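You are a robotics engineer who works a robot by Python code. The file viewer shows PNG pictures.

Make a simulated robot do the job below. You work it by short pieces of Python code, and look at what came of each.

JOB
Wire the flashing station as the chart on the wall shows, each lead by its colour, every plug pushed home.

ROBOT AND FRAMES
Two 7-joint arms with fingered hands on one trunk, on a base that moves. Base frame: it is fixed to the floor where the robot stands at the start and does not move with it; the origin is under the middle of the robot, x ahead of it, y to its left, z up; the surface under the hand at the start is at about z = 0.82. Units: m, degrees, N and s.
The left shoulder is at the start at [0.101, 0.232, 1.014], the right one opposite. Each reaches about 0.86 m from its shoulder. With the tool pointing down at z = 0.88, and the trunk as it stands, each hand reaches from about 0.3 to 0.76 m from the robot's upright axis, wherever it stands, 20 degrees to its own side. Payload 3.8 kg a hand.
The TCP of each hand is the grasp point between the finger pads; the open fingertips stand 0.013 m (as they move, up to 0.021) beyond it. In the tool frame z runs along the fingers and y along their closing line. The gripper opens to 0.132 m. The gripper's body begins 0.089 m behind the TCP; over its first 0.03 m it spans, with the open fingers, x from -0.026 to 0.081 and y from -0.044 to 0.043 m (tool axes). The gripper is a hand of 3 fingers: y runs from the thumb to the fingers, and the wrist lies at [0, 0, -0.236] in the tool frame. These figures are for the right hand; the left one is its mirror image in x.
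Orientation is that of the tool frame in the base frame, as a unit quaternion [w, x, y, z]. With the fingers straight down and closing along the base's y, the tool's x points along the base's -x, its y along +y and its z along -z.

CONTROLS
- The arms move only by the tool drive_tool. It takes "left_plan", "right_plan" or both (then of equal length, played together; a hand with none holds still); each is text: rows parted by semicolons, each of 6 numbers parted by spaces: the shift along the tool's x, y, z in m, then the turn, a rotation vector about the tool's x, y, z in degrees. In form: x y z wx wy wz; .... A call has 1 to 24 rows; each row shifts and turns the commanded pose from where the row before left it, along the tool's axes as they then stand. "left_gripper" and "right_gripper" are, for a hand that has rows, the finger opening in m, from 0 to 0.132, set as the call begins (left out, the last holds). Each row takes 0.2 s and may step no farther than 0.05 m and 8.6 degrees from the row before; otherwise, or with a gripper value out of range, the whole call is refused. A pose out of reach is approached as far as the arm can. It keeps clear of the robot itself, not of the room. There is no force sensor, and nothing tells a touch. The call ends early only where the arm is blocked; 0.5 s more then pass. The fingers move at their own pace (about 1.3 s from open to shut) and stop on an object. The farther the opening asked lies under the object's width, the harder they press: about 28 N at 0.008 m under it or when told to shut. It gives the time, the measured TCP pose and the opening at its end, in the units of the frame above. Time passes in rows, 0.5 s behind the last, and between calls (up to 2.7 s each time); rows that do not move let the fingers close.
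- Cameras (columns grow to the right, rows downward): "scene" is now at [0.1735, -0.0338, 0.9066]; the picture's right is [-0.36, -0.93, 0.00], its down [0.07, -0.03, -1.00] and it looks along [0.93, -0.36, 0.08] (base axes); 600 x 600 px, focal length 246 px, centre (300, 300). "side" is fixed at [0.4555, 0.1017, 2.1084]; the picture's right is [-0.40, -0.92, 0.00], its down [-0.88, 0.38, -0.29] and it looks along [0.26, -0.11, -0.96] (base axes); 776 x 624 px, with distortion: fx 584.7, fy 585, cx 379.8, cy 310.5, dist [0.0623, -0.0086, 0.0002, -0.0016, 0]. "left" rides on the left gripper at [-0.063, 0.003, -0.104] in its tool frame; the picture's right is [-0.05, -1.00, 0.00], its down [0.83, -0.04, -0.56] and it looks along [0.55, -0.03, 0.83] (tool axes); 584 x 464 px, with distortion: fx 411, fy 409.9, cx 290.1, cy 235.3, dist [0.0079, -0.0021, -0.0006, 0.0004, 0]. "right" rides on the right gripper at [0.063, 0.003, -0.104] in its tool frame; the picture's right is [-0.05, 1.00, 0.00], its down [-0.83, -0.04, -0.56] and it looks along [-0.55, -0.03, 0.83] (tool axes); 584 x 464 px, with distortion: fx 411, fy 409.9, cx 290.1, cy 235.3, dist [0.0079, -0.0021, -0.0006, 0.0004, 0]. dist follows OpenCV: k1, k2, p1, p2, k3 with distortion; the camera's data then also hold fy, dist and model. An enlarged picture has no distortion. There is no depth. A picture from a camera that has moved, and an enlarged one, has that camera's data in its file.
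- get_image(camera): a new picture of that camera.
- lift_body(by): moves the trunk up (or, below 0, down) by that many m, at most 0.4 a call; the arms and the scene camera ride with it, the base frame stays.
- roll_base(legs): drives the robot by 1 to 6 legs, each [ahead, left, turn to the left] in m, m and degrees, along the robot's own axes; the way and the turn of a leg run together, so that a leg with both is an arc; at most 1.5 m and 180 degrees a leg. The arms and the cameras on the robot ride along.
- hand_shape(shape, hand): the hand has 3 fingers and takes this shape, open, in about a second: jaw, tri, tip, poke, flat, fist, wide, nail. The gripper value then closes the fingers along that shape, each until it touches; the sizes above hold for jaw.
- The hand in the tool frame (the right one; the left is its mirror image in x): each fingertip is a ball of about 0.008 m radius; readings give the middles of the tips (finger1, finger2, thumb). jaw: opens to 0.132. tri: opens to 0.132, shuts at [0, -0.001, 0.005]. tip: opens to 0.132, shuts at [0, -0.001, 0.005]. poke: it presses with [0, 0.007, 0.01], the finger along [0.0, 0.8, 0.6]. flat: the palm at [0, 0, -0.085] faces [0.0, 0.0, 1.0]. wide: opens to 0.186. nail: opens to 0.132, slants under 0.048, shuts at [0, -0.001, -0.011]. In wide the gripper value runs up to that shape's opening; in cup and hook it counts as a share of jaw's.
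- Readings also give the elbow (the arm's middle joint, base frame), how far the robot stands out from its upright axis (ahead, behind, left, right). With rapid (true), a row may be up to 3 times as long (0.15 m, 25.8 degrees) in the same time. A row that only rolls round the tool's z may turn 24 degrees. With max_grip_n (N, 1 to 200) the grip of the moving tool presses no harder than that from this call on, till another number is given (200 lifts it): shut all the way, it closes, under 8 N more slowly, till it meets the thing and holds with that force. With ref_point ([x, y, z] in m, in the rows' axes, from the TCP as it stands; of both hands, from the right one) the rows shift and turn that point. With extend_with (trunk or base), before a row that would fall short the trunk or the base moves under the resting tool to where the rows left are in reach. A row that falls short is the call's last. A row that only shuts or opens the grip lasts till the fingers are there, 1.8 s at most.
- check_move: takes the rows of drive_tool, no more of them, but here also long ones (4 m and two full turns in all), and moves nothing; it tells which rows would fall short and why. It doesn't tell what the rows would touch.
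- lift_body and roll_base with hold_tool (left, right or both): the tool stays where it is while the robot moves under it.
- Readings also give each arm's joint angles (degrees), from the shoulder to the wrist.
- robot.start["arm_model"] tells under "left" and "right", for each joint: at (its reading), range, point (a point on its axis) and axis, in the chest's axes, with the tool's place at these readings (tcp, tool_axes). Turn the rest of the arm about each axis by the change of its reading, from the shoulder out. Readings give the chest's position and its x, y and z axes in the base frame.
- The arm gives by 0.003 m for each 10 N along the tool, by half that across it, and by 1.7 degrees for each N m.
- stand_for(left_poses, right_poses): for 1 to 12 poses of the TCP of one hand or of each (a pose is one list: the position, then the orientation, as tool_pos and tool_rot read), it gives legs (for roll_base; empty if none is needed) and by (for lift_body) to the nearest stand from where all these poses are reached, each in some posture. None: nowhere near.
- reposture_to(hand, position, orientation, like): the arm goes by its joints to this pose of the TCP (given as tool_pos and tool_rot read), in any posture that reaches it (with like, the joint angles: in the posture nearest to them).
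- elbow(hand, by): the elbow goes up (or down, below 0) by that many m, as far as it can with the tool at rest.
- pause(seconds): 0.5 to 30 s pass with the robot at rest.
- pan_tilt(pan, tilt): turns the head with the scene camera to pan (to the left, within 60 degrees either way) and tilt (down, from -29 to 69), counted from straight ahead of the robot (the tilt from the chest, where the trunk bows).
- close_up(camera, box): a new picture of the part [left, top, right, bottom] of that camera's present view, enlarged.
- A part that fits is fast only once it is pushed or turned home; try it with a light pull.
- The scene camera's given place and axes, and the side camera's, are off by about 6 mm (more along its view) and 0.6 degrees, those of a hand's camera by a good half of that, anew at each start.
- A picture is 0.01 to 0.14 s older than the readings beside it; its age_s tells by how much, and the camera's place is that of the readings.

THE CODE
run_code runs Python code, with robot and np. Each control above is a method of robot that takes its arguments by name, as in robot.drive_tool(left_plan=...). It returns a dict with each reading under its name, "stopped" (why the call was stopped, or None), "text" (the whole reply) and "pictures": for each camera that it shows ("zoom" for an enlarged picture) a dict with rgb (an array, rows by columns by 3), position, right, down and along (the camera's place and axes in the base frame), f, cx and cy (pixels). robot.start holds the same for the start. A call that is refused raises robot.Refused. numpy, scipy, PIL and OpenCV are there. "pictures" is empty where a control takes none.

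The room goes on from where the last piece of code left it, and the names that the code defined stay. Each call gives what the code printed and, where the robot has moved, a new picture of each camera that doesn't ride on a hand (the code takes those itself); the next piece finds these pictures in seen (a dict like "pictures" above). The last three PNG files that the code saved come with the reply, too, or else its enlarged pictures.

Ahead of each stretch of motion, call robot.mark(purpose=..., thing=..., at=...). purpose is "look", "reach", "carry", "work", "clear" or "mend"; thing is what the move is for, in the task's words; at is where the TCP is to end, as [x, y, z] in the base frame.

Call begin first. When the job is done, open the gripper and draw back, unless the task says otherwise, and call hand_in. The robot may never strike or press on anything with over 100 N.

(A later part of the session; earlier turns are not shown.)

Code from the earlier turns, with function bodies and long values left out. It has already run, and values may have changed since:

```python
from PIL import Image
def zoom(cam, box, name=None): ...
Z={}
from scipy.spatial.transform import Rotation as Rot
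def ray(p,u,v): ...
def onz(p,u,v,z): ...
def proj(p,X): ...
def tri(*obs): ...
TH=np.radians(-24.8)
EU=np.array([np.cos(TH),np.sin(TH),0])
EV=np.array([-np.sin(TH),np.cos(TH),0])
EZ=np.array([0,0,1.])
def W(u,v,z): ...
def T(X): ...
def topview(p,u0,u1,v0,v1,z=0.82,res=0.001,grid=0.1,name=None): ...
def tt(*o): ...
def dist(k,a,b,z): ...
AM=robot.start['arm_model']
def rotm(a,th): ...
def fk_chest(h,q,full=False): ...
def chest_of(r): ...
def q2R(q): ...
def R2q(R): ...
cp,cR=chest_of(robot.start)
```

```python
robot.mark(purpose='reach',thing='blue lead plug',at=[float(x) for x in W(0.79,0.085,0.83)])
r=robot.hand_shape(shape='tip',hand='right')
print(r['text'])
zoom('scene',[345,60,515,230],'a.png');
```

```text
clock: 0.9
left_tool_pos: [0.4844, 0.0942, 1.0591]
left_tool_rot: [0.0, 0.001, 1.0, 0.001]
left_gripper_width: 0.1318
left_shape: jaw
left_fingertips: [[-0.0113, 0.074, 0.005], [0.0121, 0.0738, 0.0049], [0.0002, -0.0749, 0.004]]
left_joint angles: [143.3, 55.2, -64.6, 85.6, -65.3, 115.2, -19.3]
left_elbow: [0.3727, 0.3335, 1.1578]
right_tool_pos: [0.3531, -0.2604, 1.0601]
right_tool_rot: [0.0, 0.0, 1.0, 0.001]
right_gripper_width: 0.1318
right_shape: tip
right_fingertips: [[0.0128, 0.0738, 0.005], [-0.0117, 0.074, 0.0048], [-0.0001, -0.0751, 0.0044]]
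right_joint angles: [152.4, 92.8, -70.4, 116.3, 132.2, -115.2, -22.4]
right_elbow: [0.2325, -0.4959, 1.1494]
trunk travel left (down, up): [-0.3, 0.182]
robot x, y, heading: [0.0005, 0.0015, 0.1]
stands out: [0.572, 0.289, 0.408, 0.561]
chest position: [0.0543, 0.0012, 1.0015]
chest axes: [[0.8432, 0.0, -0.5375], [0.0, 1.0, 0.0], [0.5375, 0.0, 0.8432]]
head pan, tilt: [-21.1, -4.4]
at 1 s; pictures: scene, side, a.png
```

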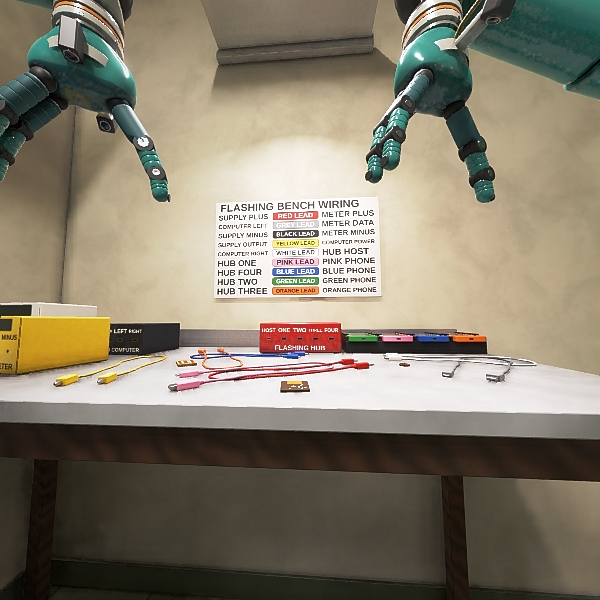

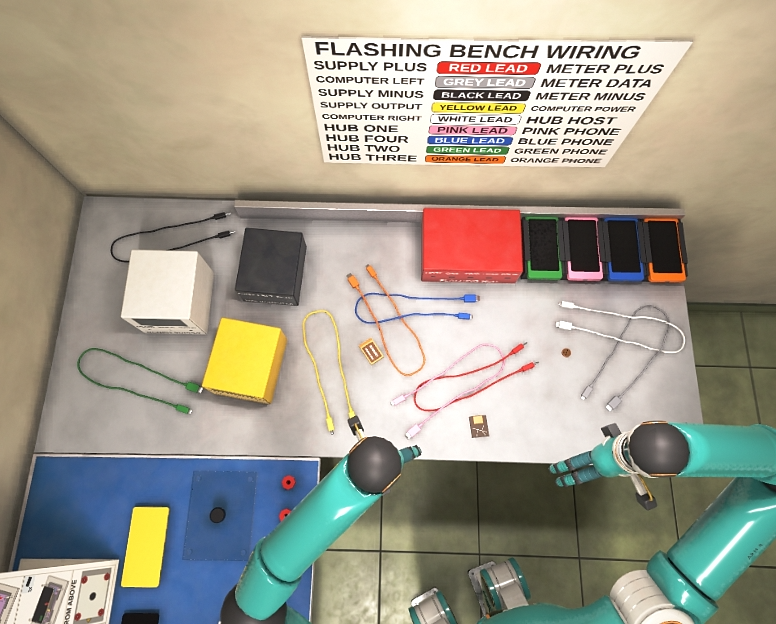

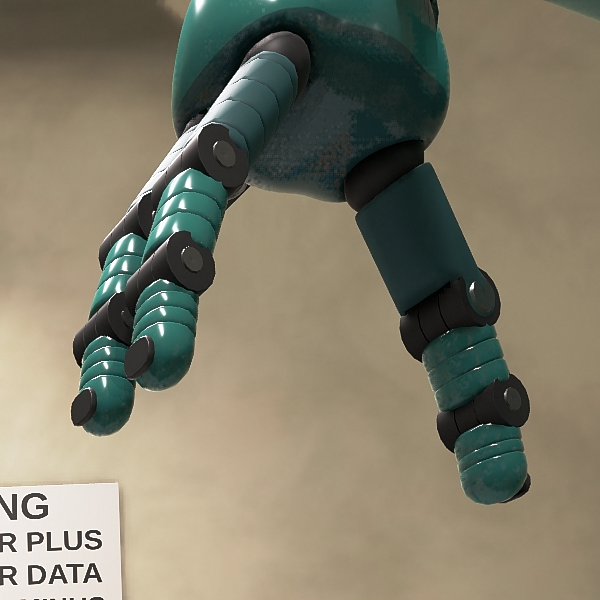

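```python
def dirv(yaw): 
    a=np.radians(yaw); return np.cos(a)*EU+np.sin(a)*EV
def toolR(h,yaw,tilt=0,cam='rear',roll=0):
    # yaw: plug direction in the table frame; tilt: fingers lean toward that direction
    f=dirv(yaw); t=np.radians(tilt)
    z=np.sin(t)*f-np.cos(t)*EZ; xf=np.cos(t)*f+np.sin(t)*EZ
    s=(-1 if cam=='rear' else 1)*(1 if h=='right' else -1)
    x=s*xf; y=np.cross(z,x)
    return rotm(f,np.radians(roll))@np.stack([x,y,z],1)
def pose7(P,R): return [float(x) for x in P]+R2q(R)
def legs_to_table(legs,x=0.0005,y=0.0015,hd=0.1):
    for a,l,t in legs:
        h=np.radians(hd); tt_=np.radians(t)
        if abs(tt_)<1e-6: dx,dy=a,l
        else:
            dx=(a*np.sin(tt_)+l*(np.cos(tt_)-1))/tt_; dy=(a*(1-np.cos(tt_))+l*np.sin(tt_))/tt_
        x+=dx*np.cos(h)-dy*np.sin(h); y+=dx*np.sin(h)+dy*np.cos(h); hd+=t
    p=T([x,y,0]); return round(p[0],3),round(p[1],3),round(hd-np.degrees(TH),1)
for (u,v,yaw,tl) in [(0.94,0.665,0,0),(0.94,0.665,20,15),(0.94,0.665,20,30),(0.90,0.665,0,0),(0.86,0.665,0,0),(0.94,0.5,0,0),(0.94,0.2,0,0),(0.98,0.2,0,0),(1.0,0.0,0,0),(0.6,0.9,0,0),(0.6,1.0,0,0)]:
    r=robot.stand_for(left_poses=[pose7(W(u,v,0.828),toolR('left',yaw,tl))])
    print((u,v,yaw,tl),r['legs'],r['by'],legs_to_table(r['legs']) if r['legs'] is not None else None)
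```

```text
(0.94, 0.665, 0, 0) None None None
(0.94, 0.665, 20, 15) [[0.3, 0.0, 0.0], [0.0, 0.0, -30.0]] 0.0 (np.float64(0.272), np.float64(0.128), np.float64(-5.1))
(0.94, 0.665, 20, 30) [[0.3, 0.0, 0.0], [0.0, 0.0, -30.0]] 0.0 (np.float64(0.272), np.float64(0.128), np.float64(-5.1))
(0.9, 0.665, 0, 0) [[0.3, 0.0, 0.0], [0.0, 0.0, -60.0]] 0.1 (np.float64(0.272), np.float64(0.128), np.float64(-35.1))
(0.86, 0.665, 0, 0) [[0.3, 0.0, 0.0], [0.0, 0.0, -30.0]] 0.0 (np.float64(0.272), np.float64(0.128), np.float64(-5.1))
(0.94, 0.5, 0, 0) [[0.3, 0.0, 0.0], [0.0, 0.0, -60.0]] 0.1 (np.float64(0.272), np.float64(0.128), np.float64(-35.1))
(0.94, 0.2, 0, 0) [[0.225, -0.075, 0.0], [0.0, 0.0, -60.0]] 0.0 (np.float64(0.235), np.float64(0.028), np.float64(-35.1))
(0.98, 0.2, 0, 0) [[0.3, -0.075, 0.0], [0.0, 0.0, -60.0]] 0.1 (np.float64(0.304), np.float64(0.06), np.float64(-35.1))
(1.0, 0.0, 0, 0) [[0.3, -0.15, 0.0], [0.0, 0.0, -60.0]] 0.1 (np.float64(0.335), np.float64(-0.008), np.float64(-35.1))
(0.6, 0.9, 0, 0) [[0.225, 0.15, 0.0], [0.0, 0.0, -30.0]] 0.1 (np.float64(0.141), np.float64(0.232), np.float64(-5.1))
(0.6, 1.0, 0, 0) None None None
at 1 s; pictures: scene, side
```

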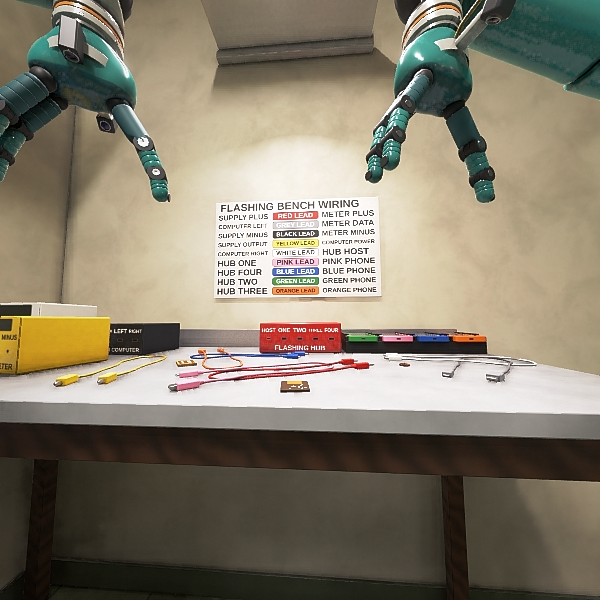

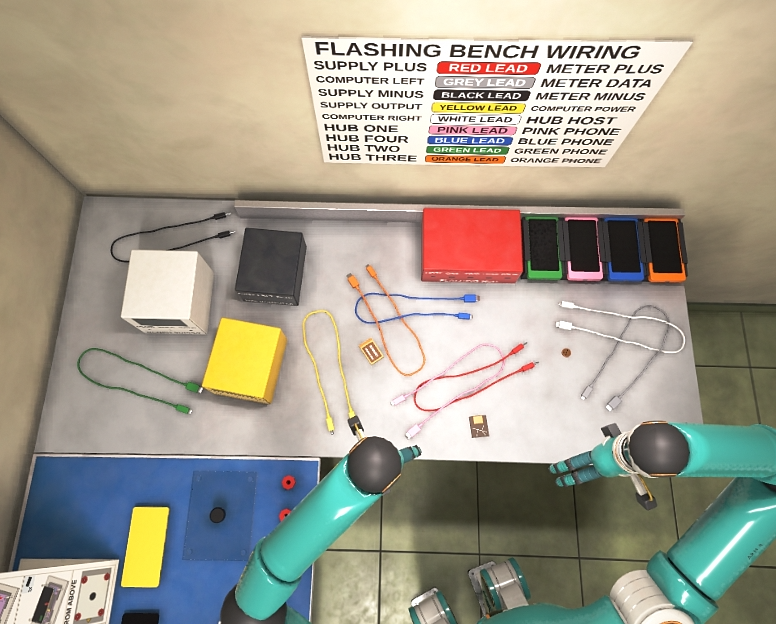

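```python
Z['x1']=zoom('side',[335,255,465,385],'a.png')
Z['x2']=zoom('side',[385,325,545,445],'b.png')
Z['x3']=zoom('side',[550,285,700,420],'c.png')
```

```text
at 1 s; pictures: a.png, b.png, c.png
```

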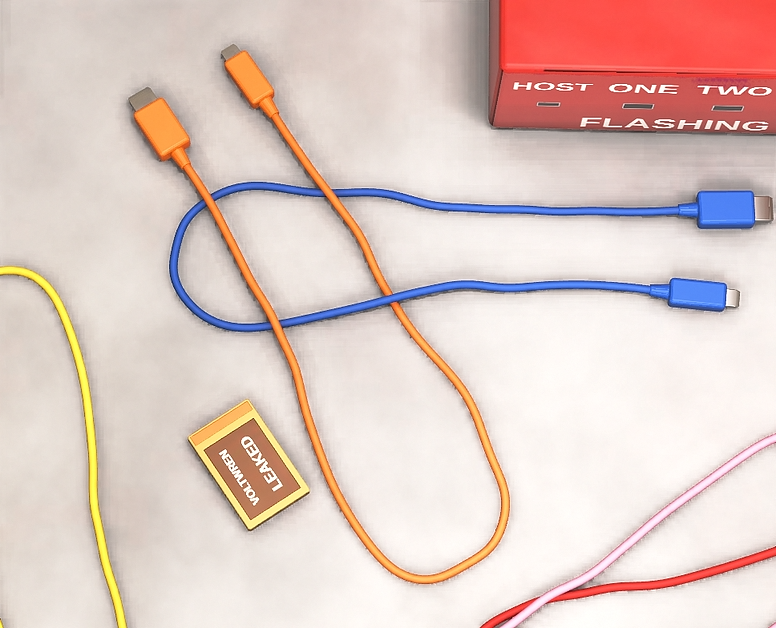

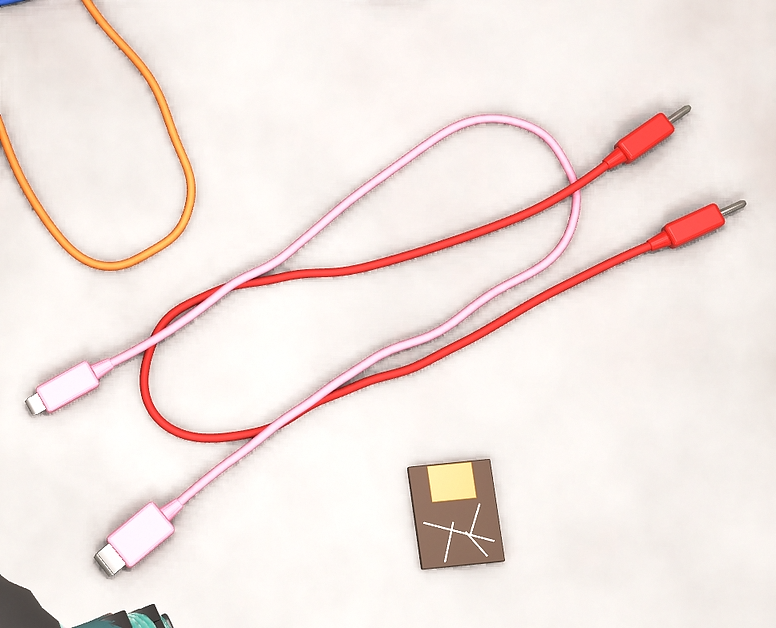

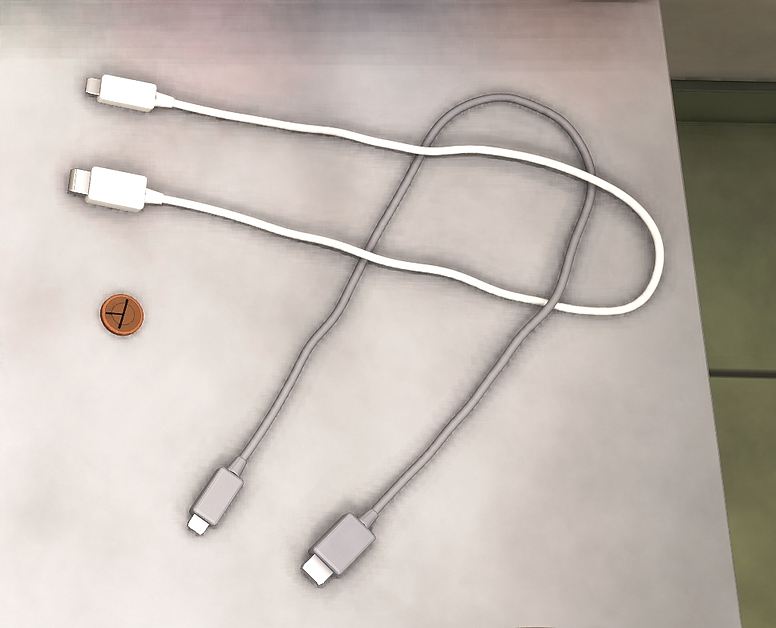

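```python
robot.mark(purpose='reach',thing='blue lead plug',at=[float(x) for x in W(0.748,0.10,0.83)])
r=robot.lift_body(by=0.10); ST=r
print(r['text'])
```

```text
clock: 3.3
left_tool_pos: [0.4851, 0.0957, 1.1596]
left_tool_rot: [-0.001, 0.001, 1.0, 0.001]
left_gripper_width: 0.1318
left_shape: jaw
left_fingertips: [[-0.0113, 0.074, 0.005], [0.0121, 0.0738, 0.0049], [0.0002, -0.0749, 0.004]]
left_joint angles: [133.0, 51.6, -63.4, 80.7, -68.0, 115.1, -23.5]
left_elbow: [0.3527, 0.3264, 1.2577]
right_tool_pos: [0.3537, -0.2616, 1.1585]
right_tool_rot: [0.0, 0.0, 1.0, 0.002]
right_gripper_width: 0.1318
right_shape: tip
right_fingertips: [[0.0128, 0.0738, 0.005], [-0.0117, 0.074, 0.0048], [-0.0001, -0.0751, 0.0044]]
right_joint angles: [134.3, 89.3, -62.8, 113.1, 129.1, -115.1, -24.7]
right_elbow: [0.2207, -0.4904, 1.2492]
trunk travel left (down, up): [-0.4, 0.082]
robot x, y, heading: [0.0005, 0.0015, 0.1]
stands out: [0.572, 0.28, 0.4, 0.557]
chest position: [0.0316, 0.0011, 1.1019]
chest axes: [[0.9161, 0.0, -0.4009], [0.0, 1.0, 0.0], [0.4009, 0.0, 0.9161]]
head pan, tilt: [-21.1, 0.0]
at 3 s; pictures: scene, side
```

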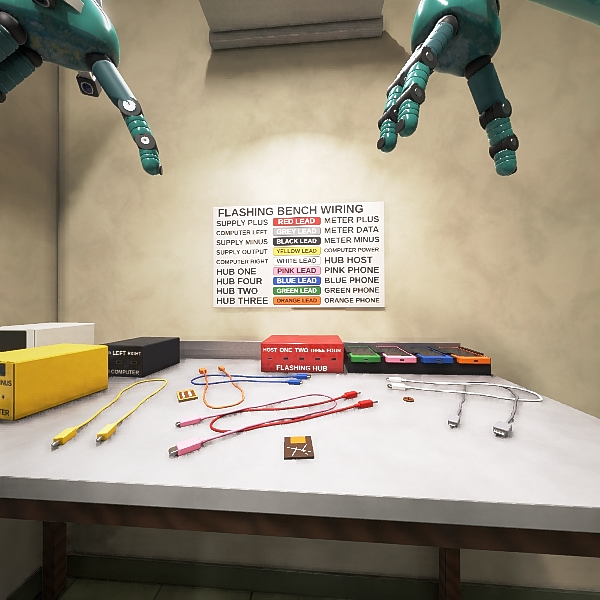

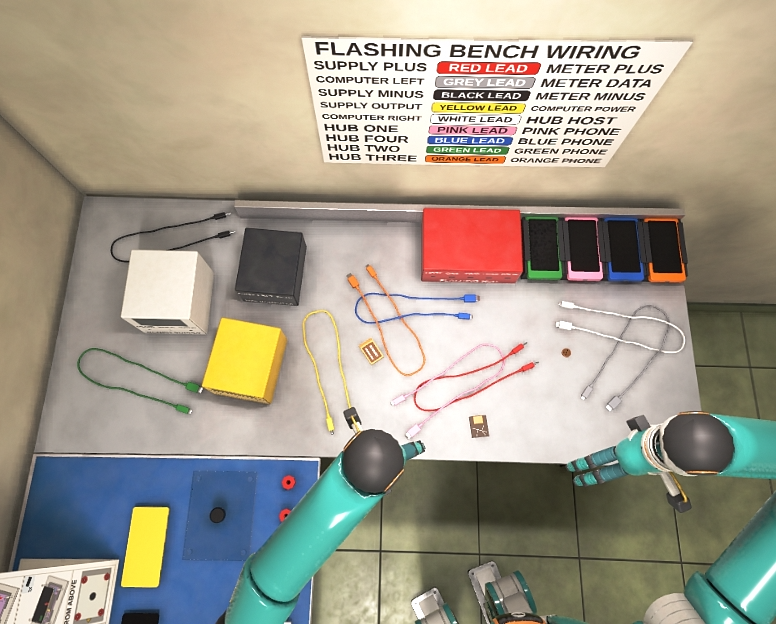

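```python
LIM=np.array(AM['left']['range'])
def chest_at(u,v,hd,st=None):
    st=st or ST
    cp,cR=chest_of(st); x,y,h0=st['robot x, y, heading']
    Rb=rotm(EZ,np.radians(h0)); lp=Rb.T@(cp-np.array([x,y,0])); lR=Rb.T@cR
    Rn=rotm(EZ,TH+np.radians(hd))
    return W(u,v,0)+Rn@lp, Rn@lR
def ik(h,P,R,q0,ch,elb=None,margin=2,iters=60):
    cp,cR=ch; Pc=cR.T@(P-cp); Rc=cR.T@R; q=np.array(q0,float)
    lo=LIM[:,0]+margin; hi=LIM[:,1]-margin; q=np.clip(q,lo,hi)
    for it in range(iters):
        p,r,pts,axs=fk_chest(h,q,True)
        e=np.r_[Pc-p,0.2*Rot.from_matrix(Rc@r.T).as_rotvec()]
        J=np.vstack([np.cross(axs,p-pts).T,0.2*axs.T])
        if elb is not None:
            ez=(cp+cR@pts[3])[2]; Je=np.zeros(7); Je[:3]=(cR@np.cross(axs[:3],pts[3]-pts[:3]).T)[2]
            J=np.vstack([J,0.03*Je]); e=np.r_[e,0.03*(elb-ez)]
        act=np.ones(7,bool)
        for _ in range(3):
            Ja=J*act; dq=np.degrees(Ja.T@np.linalg.solve(Ja@Ja.T+1e-5*np.eye(len(e)),e))
            bad=((q<=lo+1e-6)&(dq<0))|((q>=hi-1e-6)&(dq>0))
            if not bad.any(): break
            act&=~bad
        m=np.abs(dq).max()
        if m>15: dq*=15/m
        q=np.clip(q+dq,lo,hi)
        if m<0.01: break
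    p,r,pts,axs=fk_chest(h,q,True)
    return q,np.linalg.norm(Pc-p),np.degrees(np.linalg.norm(Rot.from_matrix(Rc@r.T).as_rotvec())),T(cp+cR@pts[3])
PL={'blueA':(0.792,0.087,-90),'blueC':(0.748,0.10,-90),'orA':(0.828,0.357,30),'orC':(0.853,0.315,27),'pinkC':(0.553,0.247,115),'pinkA':(0.487,0.215,128),'red1':(0.676,-0.02,-55),'red2':(0.633,-0.04,-63),'whC':(0.781,-0.138,82),'whA':(0.732,-0.128,84),'grC':(0.582,-0.166,145),'grA':(0.558,-0.22,140),'ye1':(0.498,0.393,-168),'ye2':(0.51,0.345,-168),'gnA':(0.572,0.70,-107),'gnC':(0.527,0.713,-108),'bk1':(0.987,0.68,-70),'bk2':(0.94,0.665,-73)}
SK={'host':(0.83,0.17,0),'one':(0.83,0.128,0),'four':(0.83,0.002,0),'pgreen':(0.83,-0.081,0),'porange':(0.83,-0.352,0),'cpow':(0.772,0.586,-3.5),'cright':(0.767,0.501,-3.5),'mL':(0.555,0.631,-9),'mminus':(0.542,0.548,-9),'splus':(0.694,0.796,0),'sout':(0.694,0.706,0)}
def test(stand):
    ch=chest_at(*stand); print('stand',stand,'shoulders',[T(ch[0]+ch[1]@np.array([0.02,s*0.243,0])).round(3) for s in (1,-1)])
    for n,(u,v,yaw) in list(PL.items())+list(SK.items()):
        z=0.833 if n in PL else 0.858; P=W(u,v,z)-0.02*dirv(yaw)*(n in SK); s='%-8s'%n
        for h,seed in [('left',[80,40,-60,60,-90,90,90]),('left',[80,40,-60,60,90,-90,0]),('right',[80,40,-60,60,90,-90,0]),('right',[80,40,-60,60,-90,90,90])]:
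            best=None
            for j7 in (-120,0,120):
                q,ep,er,el=ik(h,P,toolR(h,yaw,0),seed[:6]+[j7],ch,elb=1.10)
                if best is None or ep+er*0.003<best[1]+best[2]*0.003: best=(q,ep,er,el)
            q,ep,er,el=best
            s+=' | %s %s'%(h[0],('j4 %3d j5 %4d j6 %4d j7 %4d'%(q[3],q[4],q[5],q[6])) if ep<0.002 and er<1 else '--- %.3f %4.1f                '%(ep,er))
        print(s)
test((0.29,0.12,0))
```

```text
stand (0.29, 0.12, 0) shoulders [array([0.34 , 0.363, 1.094]), array([ 0.339, -0.123,  1.094])]
blueA    | l j4  83 j5  -90 j6   84 j7   75 | l j4  83 j5   89 j6  -84 j7 -104 | r j4  92 j5   88 j6  -84 j7   74 | r j4  92 j5  -91 j6   84 j7 -105
blueC    | l j4  96 j5  -91 j6   84 j7   84 | l j4  95 j5   88 j6  -84 j7  -95 | r j4 101 j5   87 j6  -84 j7   82 | r j4 101 j5  -92 j6   84 j7  -97
orA      | l j4  95 j5  -90 j6   84 j7  169 | l j4  95 j5   89 j6  -84 j7  -10 | r --- 0.027  4.2                 | r --- 0.032  1.7                
orC      | l j4  87 j5  -90 j6   84 j7  167 | l j4  87 j5   89 j6  -84 j7  -12 | r --- 0.029  0.4                 | r --- 0.023  1.2                
pinkC    | l --- 0.014  4.7                 | l --- 0.015  5.2                 | r j4 108 j5   86 j6  -84 j7  -84 | r j4 108 j5  -93 j6   84 j7   95
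pinkA    | l --- 0.029  9.7                 | l --- 0.029  9.7                 | r j4 121 j5   84 j6  -84 j7  -83 | r j4 121 j5  -95 j6   84 j7   96
red1     | l j4  88 j5  -91 j6   84 j7  131 | l j4  88 j5   88 j6  -84 j7  -48 | r j4 127 j5   85 j6  -84 j7   50 | r j4 127 j5  -94 j6   84 j7 -129
red2     | l j4  91 j5  -91 j6   84 j7  131 | l j4  91 j5   88 j6  -84 j7  -49 | r j4 137 j5   84 j6  -84 j7   63 | r j4 137 j5  -96 j6   84 j7 -116
whC      | l --- 0.026  1.6                 | l --- 0.019  0.8                 | r j4 106 j5   88 j6  -84 j7 -118 | r j4 106 j5  -91 j6   84 j7   61
whA      | l j4  38 j5  -84 j6   83 j7 -113 | l j4  38 j5   95 j6  -83 j7   66 | r j4 118 j5   87 j6  -84 j7 -112 | r j4 118 j5  -92 j6   84 j7   67
grC      | l j4  61 j5  -88 j6   83 j7  -25 | l j4  61 j5   91 j6  -83 j7  154 | r --- 0.009  3.6                 | r --- 0.011  4.6                
grA      | l --- 0.027  5.9                 | l --- 0.027  6.0                 | r --- 0.006  2.3                 | r j4 142 j5  -93 j6   66 j7    5
ye1      | l --- 0.034 11.3                 | l --- 0.033 11.3                 | r j4  75 j5   89 j6  -84 j7 -166 | r j4  75 j5  -90 j6   84 j7   13
ye2      | l --- 0.043 14.6                 | l --- 0.044 15.7                 | r j4  89 j5   88 j6  -84 j7 -162 | r j4  89 j5  -91 j6   84 j7   17
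gnA      | l j4 108 j5  -95 j6   84 j7  -18 | l j4 108 j5   84 j6  -84 j7  161 | r --- 0.149 35.7                 | r --- 0.163 35.8                
gnC      | l j4 109 j5  -92 j6   84 j7  -20 | l j4 111 j5   87 j6  -80 j7  155 | r --- 0.255 29.6                 | r --- 0.153 32.7                
bk1      | l --- 0.082  4.7                 | l --- 0.037 13.6                 | r --- 0.418  9.0                 | r --- 0.433 17.9                
bk2      | l --- 0.021  2.3                 | l --- 0.031  7.2                 | r --- 0.388 12.3                 | r --- 0.385 17.5                
host     | l j4  90 j5  -91 j6   89 j7  159 | l j4  90 j5   88 j6  -89 j7  -20 | r j4  75 j5   88 j6  -89 j7  -17 | r j4  75 j5  -91 j6   89 j7  162
one      | l j4  85 j5  -91 j6   89 j7  161 | l j4  85 j5   88 j6  -89 j7  -18 | r j4  82 j5   88 j6  -89 j7  -18 | r j4  82 j5  -91 j6   89 j7  161
four     | l j4  60 j5  -91 j6   89 j7  160 | l j4  60 j5   88 j6  -89 j7  -19 | r j4  96 j5   88 j6  -89 j7  -24 | r j4  96 j5  -91 j6   89 j7  155
pgreen   | l j4  21 j5  -96 j6   89 j7  145 | l j4  21 j5   83 j6  -89 j7  -34 | r j4  99 j5   88 j6  -89 j7  -33 | r j4  99 j5  -91 j6   88 j7  146
porange  | l --- 0.274 13.6                 | l --- 0.213 11.6                 | r j4  82 j5   90 j6  -88 j7  -74 | r j4  82 j5  -89 j6   88 j7  105
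cpow     | l j4  96 j5  -88 j6   88 j7  107 | l j4  96 j5   91 j6  -88 j7  -72 | r --- 0.105 27.5                 | r --- 0.145 34.9                
cright   | l j4 108 j5  -89 j6   88 j7  123 | l j4 108 j5   90 j6  -88 j7  -56 | r --- 0.049 16.7                 | r --- 0.116  9.2                
mL       | l j4 124 j5  -91 j6   89 j7   93 | l j4 127 j5   88 j6  -84 j7  -90 | r --- 0.190 35.1                 | r --- 0.108 26.0                
mminus   | l j4 139 j5  -91 j6   89 j7  111 | l --- 0.003  0.9                 | r --- 0.050 15.9                 | r --- 0.054 18.1                
splus    | l j4  68 j5  -87 j6   88 j7   73 | l j4  68 j5   92 j6  -88 j7 -106 | r --- 0.214 46.0                 | r --- 0.256 42.3                
sout     | l j4  90 j5  -88 j6   88 j7   91 | l j4  92 j5   98 j6  -74 j7  -91 | r --- 0.178 34.3                 | r --- 0.206 32.8
at 3 s; pictures: none, as the robot has not moved
```

```python
def base_leg(u,v,hd,st=None):
    x,y,h0=(st or ST)['robot x, y, heading']
    P=W(u,v,0)-np.array([x,y,0]); d=rotm(EZ,-np.radians(h0))@P
    t=np.radians(hd+np.degrees(TH)-h0)
    if abs(t)<1e-4: return [float(d[0]),float(d[1]),0.0]
    M=np.array([[np.sin(t),np.cos(t)-1],[1-np.cos(t),np.sin(t)]])/t
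    a,l=np.linalg.solve(M,d[:2]); return [float(a),float(l),float(np.degrees(t))]
def base_T(st=None):
    x,y,h=(st or ST)['robot x, y, heading']; p=T([x,y,0]); return np.array([p[0],p[1],h-np.degrees(TH)])
robot.mark(purpose='reach',thing='white lead plug',at=[float(x) for x in W(0.781,-0.145,0.833)])
leg=base_leg(0.26,0.08,0); print(leg)
ST=robot.roll_base(legs=[leg]); print(ST['text']); print(base_T())
```

```text
[0.2731095153695738, 0.020655933756508798, -24.900000000000002]
clock: 5.8
left_tool_pos: [0.7504, -0.1584, 1.1589]
left_tool_rot: [0.0, 0.216, 0.976, -0.001]
left_gripper_width: 0.1318
left_shape: jaw
left_fingertips: [[-0.0113, 0.074, 0.005], [0.0121, 0.0738, 0.0049], [0.0002, -0.0749, 0.004]]
left_joint angles: [133.0, 51.6, -63.4, 80.6, -68.0, 115.1, -23.5]
left_elbow: [0.7322, 0.1042, 1.2579]
right_tool_pos: [0.4814, -0.4242, 1.1593]
right_tool_rot: [0.0, 0.216, 0.976, 0.001]
right_gripper_width: 0.1318
right_shape: tip
right_fingertips: [[0.0128, 0.0738, 0.005], [-0.0117, 0.074, 0.0048], [-0.0001, -0.0751, 0.0044]]
right_joint angles: [134.3, 89.2, -62.8, 113.1, 129.1, -115.1, -24.7]
right_elbow: [0.2671, -0.5755, 1.2535]
trunk travel left (down, up): [-0.401, 0.08]
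robot x, y, heading: [0.2696, -0.0424, -24.9]
stands out: [0.572, 0.28, 0.4, 0.557]
chest position: [0.3016, -0.0539, 1.1023]
chest axes: [[0.83, -0.388, -0.4006], [0.4235, 0.9059, 0.0], [0.3629, -0.1697, 0.9162]]
head pan, tilt: [-21.1, 0.0]
[ 0.2625  0.0746 -0.1   ]
at 6 s; pictures: scene, side
```

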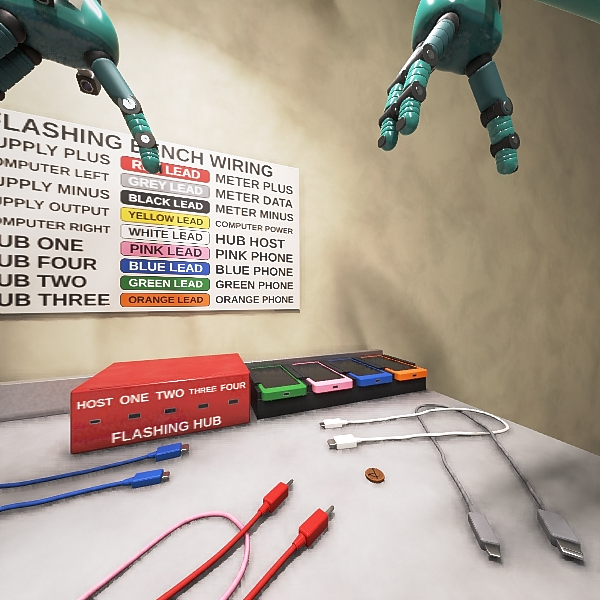

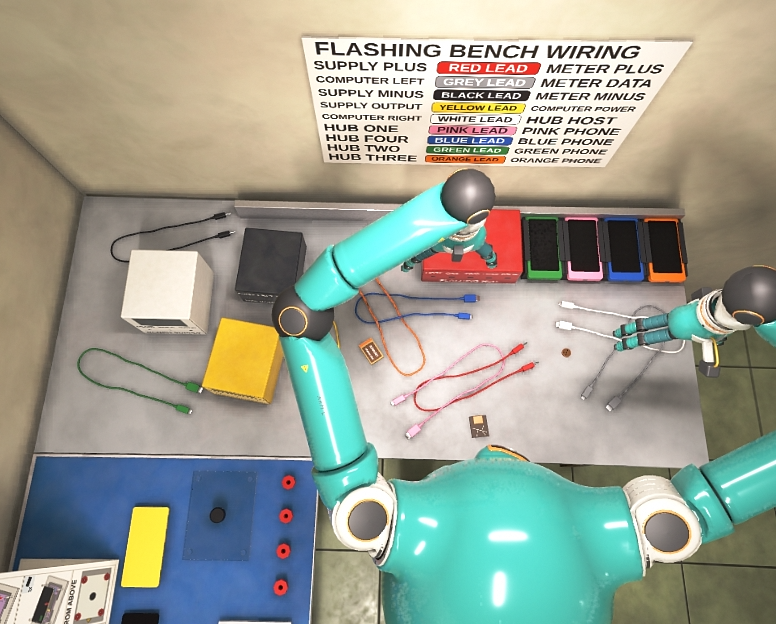

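```python
SC1=seen['scene']
Z['t1']=zoom('scene',[60,330,260,470]); Z['t2']=zoom('scene',[240,335,440,465])
robot.mark(purpose='look',thing='meter sockets',at=[float(x) for x in ST['left_tool_pos']])
r=robot.pan_tilt(pan=58,tilt=0); ST=r
print(r['head pan, tilt'], r['pictures'].keys())
SC2=robot.get_image(camera='scene')['pictures']['scene']
Image.fromarray(Z['t1']['rgb']).save('a.png'); Image.fromarray(Z['t2']['rgb']).save('b.png')
q=proj(SC2,W(0.55,0.58,0.86)); print(q)
Z['t3']=zoom('scene',[q[0]-60,q[1]-60,q[0]+60,q[1]+60],'c.png')
```

```text
[45.8, 0.0] dict_keys([])
[164.2364 391.9426]
at 8 s; pictures: scene, side, a.png, b.png, c.png
```

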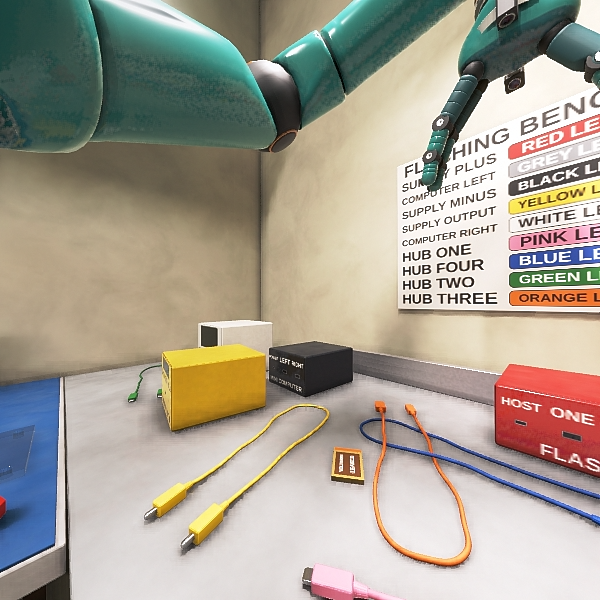

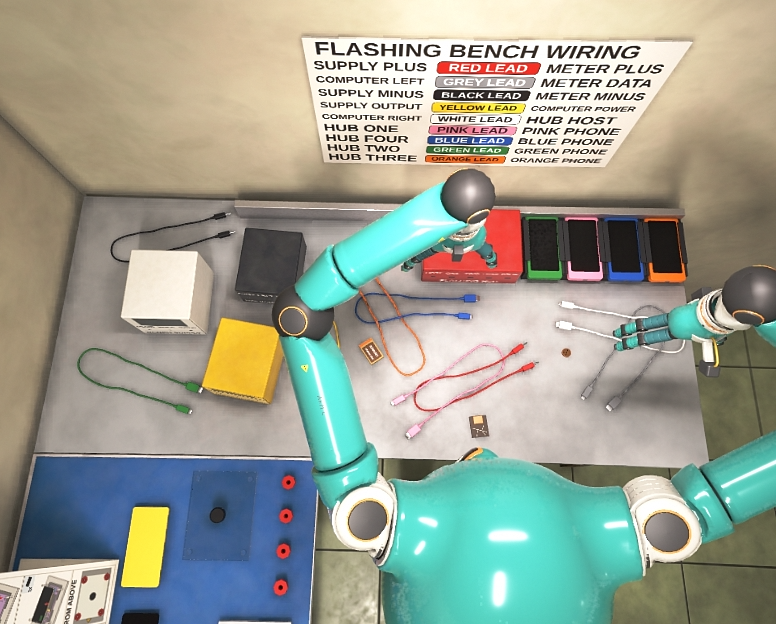

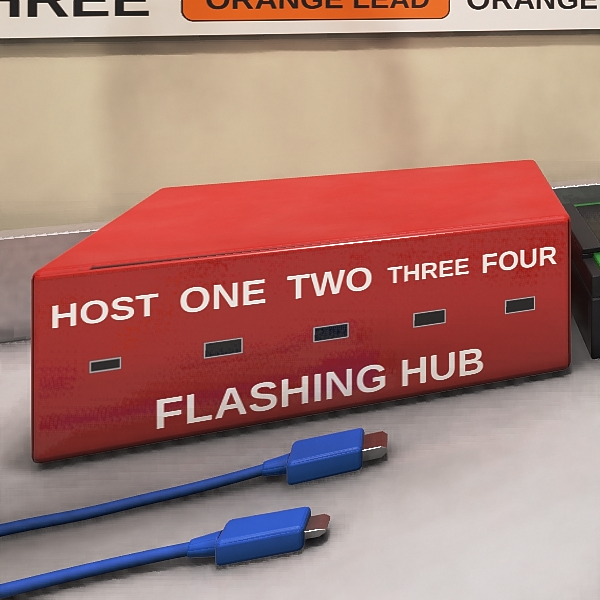

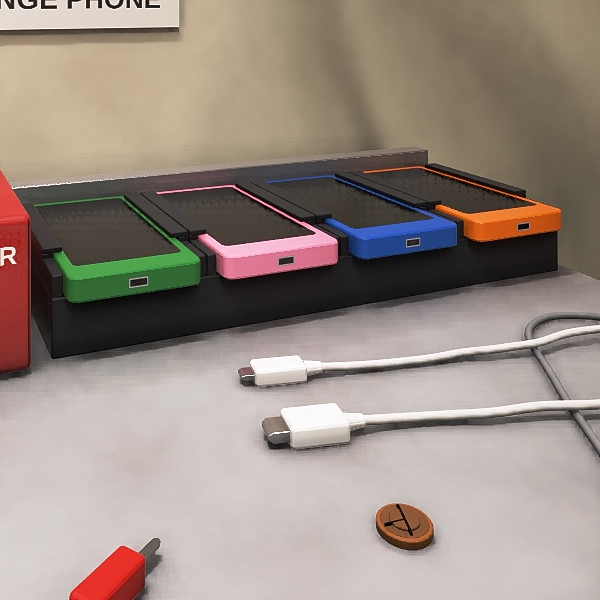

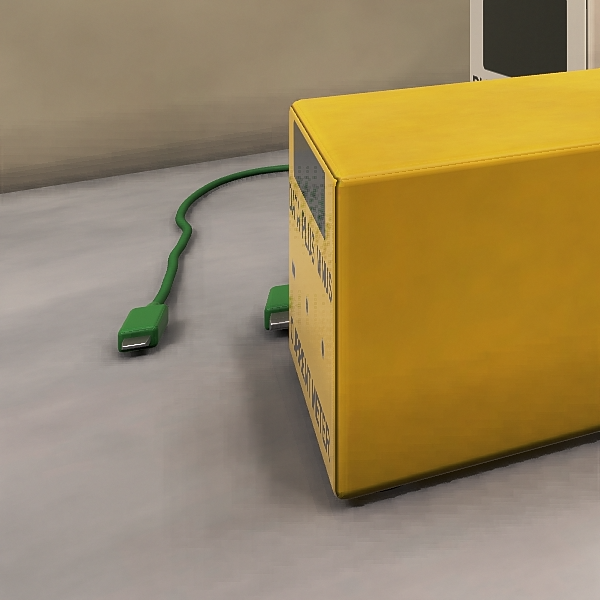

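```python
from scipy.spatial.transform import Slerp
from scipy.ndimage import uniform_filter1d
def pose(h,st=None):
    st=st or ST; return np.array(st[h+'_tool_pos'],float), q2R(st[h+'_tool_rot'])
def rv(R): return Rot.from_matrix(R).as_rotvec()
def mR(v): return Rot.from_rotvec(v).as_matrix()
def dense(P0,R0,wps,step,turn,blend):
    Ps=[P0];Rs=[R0]
    for w in wps:
        P,R=w[0],w[1]; st_=w[2] if len(w)>2 else step
        a=rv(Rs[-1].T@R); c=max(np.linalg.norm(P-Ps[-1])/st_,np.degrees(np.linalg.norm(a))/turn)
        n=max(1,int(np.ceil(c*20))); p0=Ps[-1]; r0=Rs[-1]
        for i in range(1,n+1): Ps.append(p0+(P-p0)*i/n); Rs.append(r0@mR(a*i/n))
    Ps=np.array(Ps); Q=Rot.from_matrix(np.array(Rs)).as_quat()
    for i in range(1,len(Q)):
        if Q[i]@Q[i-1]<0: Q[i]*=-1
    k=int(blend*20)//2*2+1
    X=np.c_[Ps,Q]; X=np.r_[np.repeat(X[:1],k//2,0),X,np.repeat(X[-1:],k//2,0)]
    return uniform_filter1d(X,k,axis=0,mode='nearest')
def sample(X,N):
    t=np.linspace(0,len(X)-1,N+1); Y=np.stack([np.interp(t,np.arange(len(X)),X[:,j]) for j in range(7)],1)
    return Y[:,:3],Rot.from_quat(Y[:,3:]).as_matrix()
def torows(Ps,Rs):
    return [np.r_[Rs[i].T@(Ps[i+1]-Ps[i]),np.degrees(rv(Rs[i].T@Rs[i+1]))] for i in range(len(Ps)-1)]
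def txt(rows): return '; '.join(' '.join('%.5f'%x for x in r) for r in rows)
CMD={}
def plan(left=None,right=None,step=0.045,turn=8.2,blend=1.5):
    D={}
    for h,w in (('left',left),('right',right)):
        if w is not None:
            P0,R0=CMD[h] if h in CMD else pose(h); D[h]=dense(P0,R0,w,step,turn,blend)
    N=max(1,max(int(np.ceil((len(X)-1)/20)) for X in D.values()))
    return {h:sample(X,N) for h,X in D.items()},N
def check(**k):
    S,N=plan(**k); idx=np.unique(np.linspace(0,N,min(N,24)+1).round().astype(int))
    r=robot.check_move(**{h+'_plan':txt(torows(S[h][0][idx],S[h][1][idx])) for h in S}); print('N',N,r['text']); return r
def show(hs=('left','right')):
    for h in hs:
        P,R=pose(h); s=''
        if h in CMD: s='err %s mm %.1f deg'%((T(P-CMD[h][0])*1000).round(1),np.degrees(np.linalg.norm(rv(CMD[h][1].T@R))))
        print(h,T(P).round(4),s,'w',ST[h+'_gripper_width'],'q',ST[h+'_joint angles'],'elb',T(ST[h+'_elbow']).round(3),'tips',ST[h+'_fingertips'])
def go(left=None,right=None,lg=None,rg=None,step=0.045,turn=8.2,blend=1.5,quiet=False,**kw):
    global ST
    S,N=plan(left,right,step,turn,blend); i=0
    nch=int(np.ceil(N/24)); cuts=np.linspace(0,N,nch+1).round().astype(int)
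    for a,b in zip(cuts[:-1],cuts[1:]):
        args={h+'_plan':txt(torows(S[h][0][a:b+1],S[h][1][a:b+1])) for h in S}
        if lg is not None and 'left' in S: args['left_gripper']=lg
        if rg is not None and 'right' in S: args['right_gripper']=rg
        ST=robot.drive_tool(**args,**kw)
        for h in S: CMD[h]=(S[h][0][b],S[h][1][b])
        if ST['stopped']:
            print('STOPPED',ST['stopped']); print(ST['text'][-600:])
            for h in S: CMD.pop(h,None)
            break
    if not quiet: print('rows',N,'clock',ST['clock']); show(tuple(S))
    return ST
def mark(p,t,P): robot.mark(purpose=p,thing=t,at=[round(float(x),4) for x in P])
# white C plug from the still pictures
Z['w']=zoom('side',[520,255,650,385])
print('whC tip',T(onz(Z['x3'],86,87,0.826)),'body front',T(onz(Z['x3'],102,89,0.829)),'body rear',T(onz(Z['x3'],156,98,0.829)))
Rr=toolR('right',82); Pr=W(0.781,-0.150,0.90)
Lw=[(W(0.66,0.36,1.14),toolR('left',-95)),(W(0.50,0.60,1.08),toolR('left',-9))]
check(right=[(Pr,Rr)],left=Lw)
```

```text
whC tip [ 0.7803 -0.1166  0.826 ] body front [ 0.7785 -0.1235  0.829 ] body rear [ 0.7744 -0.1495  0.829 ]
N 23 every row is in reach
left fingertips at the last pose, as now bent (base frame): [[0.655, 0.28, 1.076], [0.675, 0.267, 1.076], [0.748, 0.397, 1.078]]
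right fingertips at the last pose, as now bent (base frame): [[0.576, -0.435, 0.896], [0.589, -0.415, 0.896], [0.708, -0.506, 0.897]]
at 8 s; pictures: scene, side, 057_zoom.png
```

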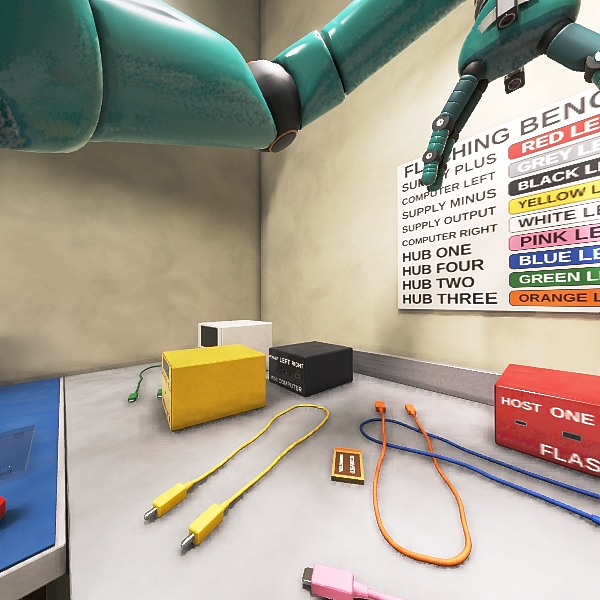

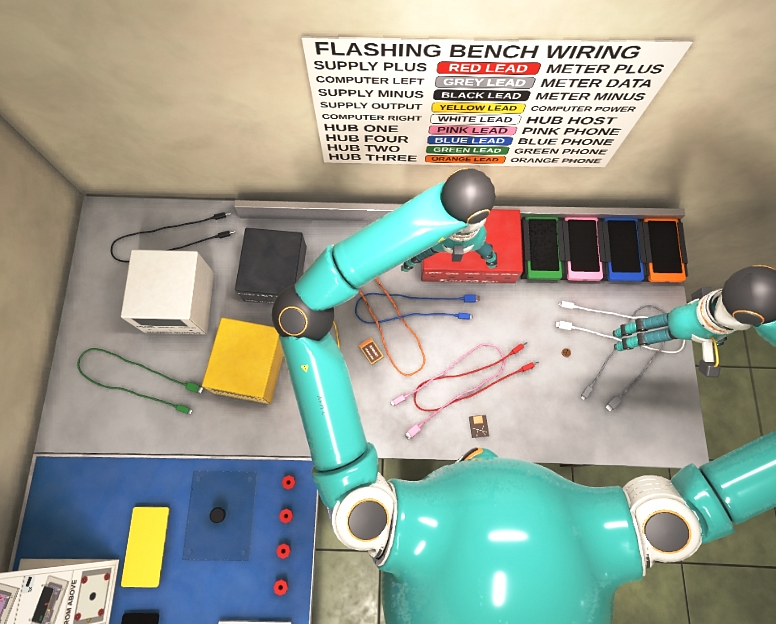

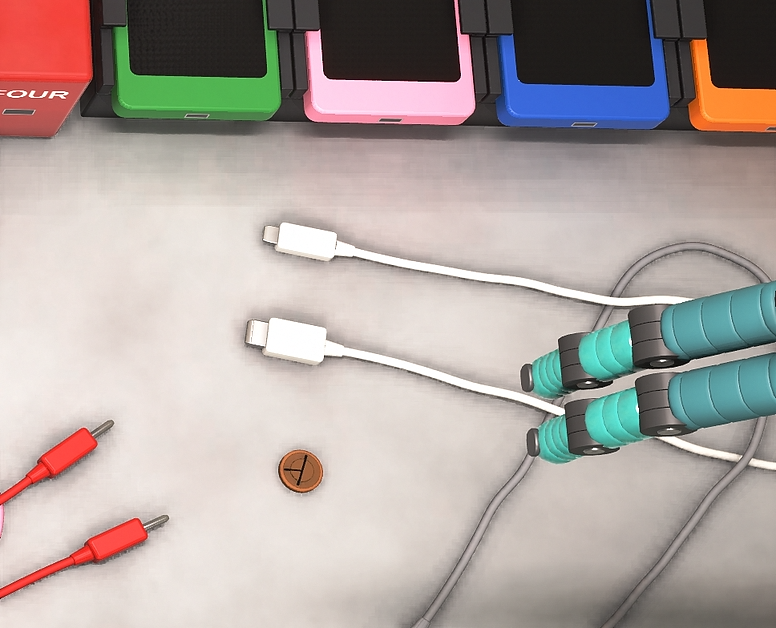

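```python
def cam(c):
    p=robot.get_image(camera=c)['pictures'][c]; p['st']={k:v for k,v in ST.items() if k not in('pictures','text')}; p['cam']=c; return p
def snap(c,X,zf=4,name=None,key=None,base=None):
    p=base or cam(c); H,Wd=p['rgb'].shape[:2]
    q=proj(p,X) if len(X)==3 else np.array(X,float)
    w=Wd/zf/2; hh=H/zf/2; x=np.clip(q[0],w,Wd-w); y=np.clip(q[1],hh,H-hh)
    z=zoom(c,[float(x-w),float(y-hh),float(x+w),float(y+hh)],name); z['st']=p['st']; z['cam']=c
    if key: Z[key]=z
    return z
def save(p,name): Image.fromarray(p['rgb'] if isinstance(p,dict) else p).save(name)
snap('right',W(0.83,-0.171,0.855),1.7,key='cal0'); snap('right',W(0.83,0.08,0.855),3,key='cal0b')
ST=robot.pan_tilt(pan=-8,tilt=0)
mark('reach','white lead, small plug',Pr)
go(right=[(Pr,Rr)],left=Lw,rg=0.026,lg=0.03)
p=cam('right'); save(p,'a.png'); Z['r1']=p
snap('scene',pose('right')[0]+[0,0,0.03],3.5,'b.png','sc1')
p=cam('left'); save(p,'c.png'); Z['l1']=p
```

```text
rows 23 clock 14.2
left [0.5002 0.5989 1.0822] err [ 0.2 -1.1  2.2] mm 0.3 deg w 0.0304 q [107.7, 142.0, -65.1, 114.0, -61.9, 107.3, 84.5] elb [0.219 0.59  1.216] tips [[-0.0117, 0.0236, 0.0053], [0.0119, 0.0234, 0.005], [0.0, -0.0243, 0.0042]]
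right [ 0.781  -0.1515  0.9008] err [-0.  -1.5  0.8] mm 0.4 deg w 0.0252 q [103.0, 70.6, -71.4, 100.9, 95.4, -88.9, -118.2] elb [ 0.581 -0.375  1.141] tips [[0.0124, 0.0214, 0.0052], [-0.0125, 0.0215, 0.0049], [-0.0005, -0.0228, 0.0043]]
at 14 s; pictures: scene, side, a.png, b.png, c.png
```

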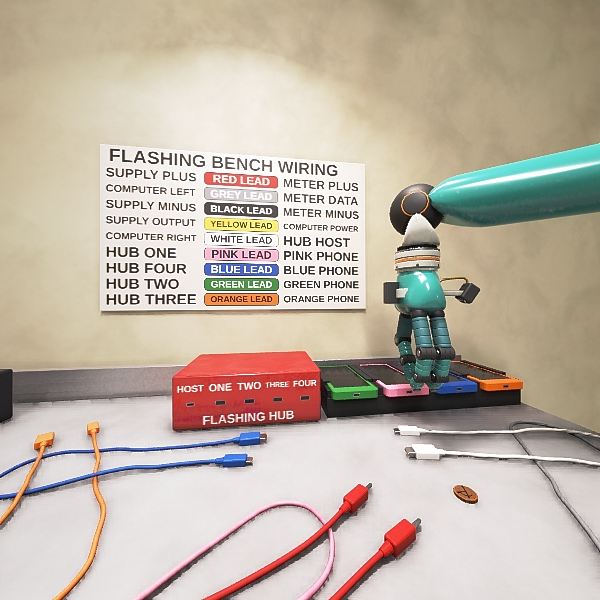

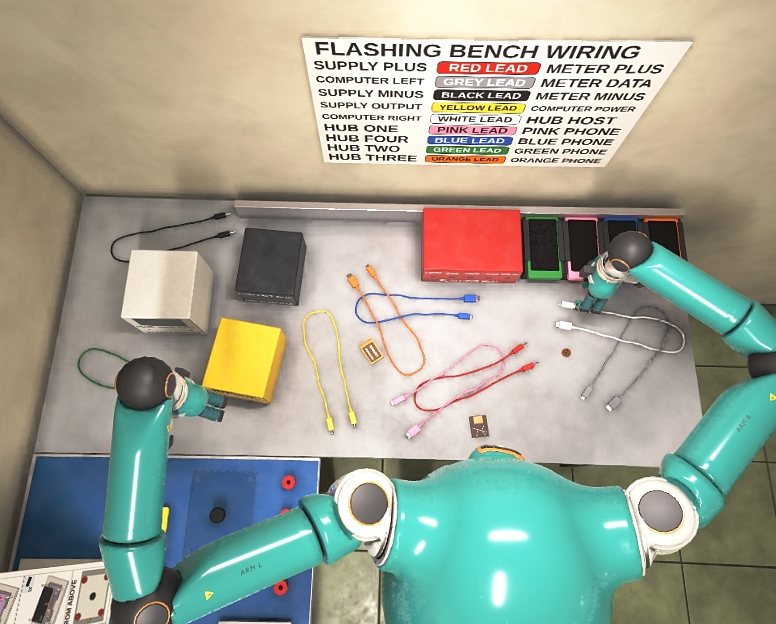

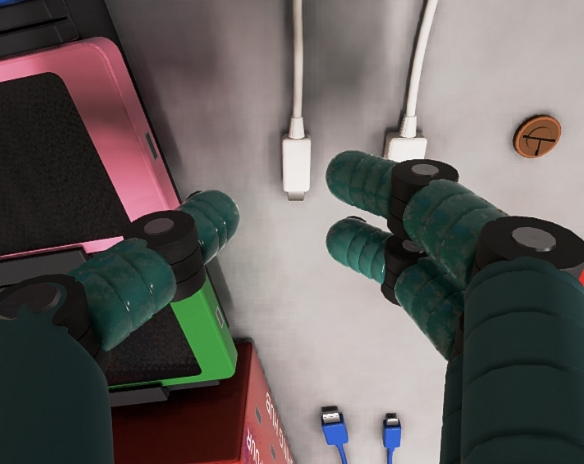

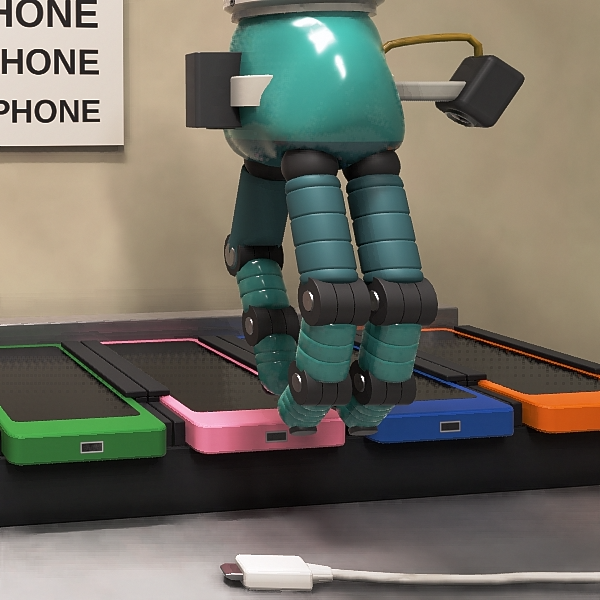

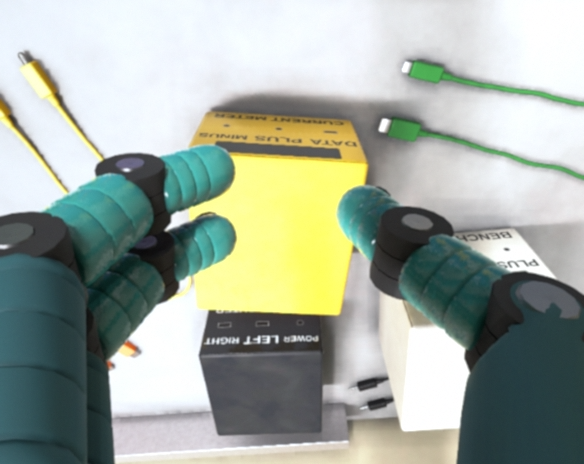

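```python
def intool(p,h=None):
    h=h or p['cam']; P,R=pose(h,p['st']); q=dict(p)
    q['position']=R.T@(np.array(p['position'])-P)
    for k in('right','down','along'): q[k]=R.T@np.array(p[k])
    return q
def onplane(p,u,v,n,d):
    o,r=ray(p,u,v); n=np.array(n,float); return o+r*(d-n@o)/(n@r)
pt=intool(Z['r1']); print(pt['position'],pt['right'],pt['down'],pt['along'])
pl=intool(Z['l1']); print(pl['position'],pl['right'],pl['down'],pl['along'])
print('tips proj',proj(pt,np.array(ST['right_fingertips'])))
for n,uv,x in [('rf dist',(424,169),0.0215),('rf mid',(533,238),0.0235),('th dist',(160,225),0.010),('th mid',(30,296),0.0115)]:
    print(n,onplane(pt,*uv,[1,0,0],x))
for n,uv,x in [('L rf dist',(119,166),-0.0215),('L rf mid',(15,235),-0.0235),('L th dist',(419,222),-0.010),('L th mid',(548,297),-0.0115)]:
    print(n,onplane(pl,*uv,[1,0,0],x))
ps=intool(Z['sc1'],'right')
for n,uv,y in [('ff dist',(298,390),0.04),('ff mid',(309,302),0.055),('rf dist',(365,385),0.04),('rf mid',(374,297),0.055),('th dist',(251,325),-0.036),('th mid',(232,257),-0.05)]:
    print(n,onplane(ps,*uv,[0,1,0],y))
snap('right',(297,160),5,'a.png','r1p'); snap('right',(300,210),2.5,'b.png','r1f'); snap('left',(290,200),2.5,'c.png','l1f');
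```

```text
[ 0.0638  0.0027 -0.1032] [-0.0506  0.9988 -0.0025] [-0.8308 -0.0435 -0.555 ] [-0.5544 -0.026   0.8319]
[-0.0634  0.0031 -0.1028] [-0.0528 -0.9985 -0.002 ] [ 0.83   -0.0427 -0.5562] [ 0.5553 -0.031   0.8311]
tips proj [[363.2959 171.8406]
 [359.9855 243.2642]
 [216.7249 218.5179]]
rf dist [ 0.0215  0.0323 -0.014 ]
rf mid [ 0.0235  0.0411 -0.0467]
th dist [ 0.01   -0.0328 -0.0152]
th mid [ 0.0115 -0.0511 -0.0423]
L rf dist [-0.0215  0.0406 -0.0141]
L rf mid [-0.0235  0.0461 -0.0465]
L th dist [-0.01   -0.0326 -0.0143]
L th mid [-0.0115 -0.05   -0.0429]
ff dist [-0.0197  0.04   -0.0062]
ff mid [-0.023   0.055  -0.0416]
rf dist [ 0.0047  0.04   -0.008 ]
rf mid [-0.0006  0.055  -0.0433]
th dist [-0.005  -0.036  -0.0108]
th mid [-0.0081 -0.05   -0.0391]
at 14 s; pictures: a.png, b.png, c.png
```

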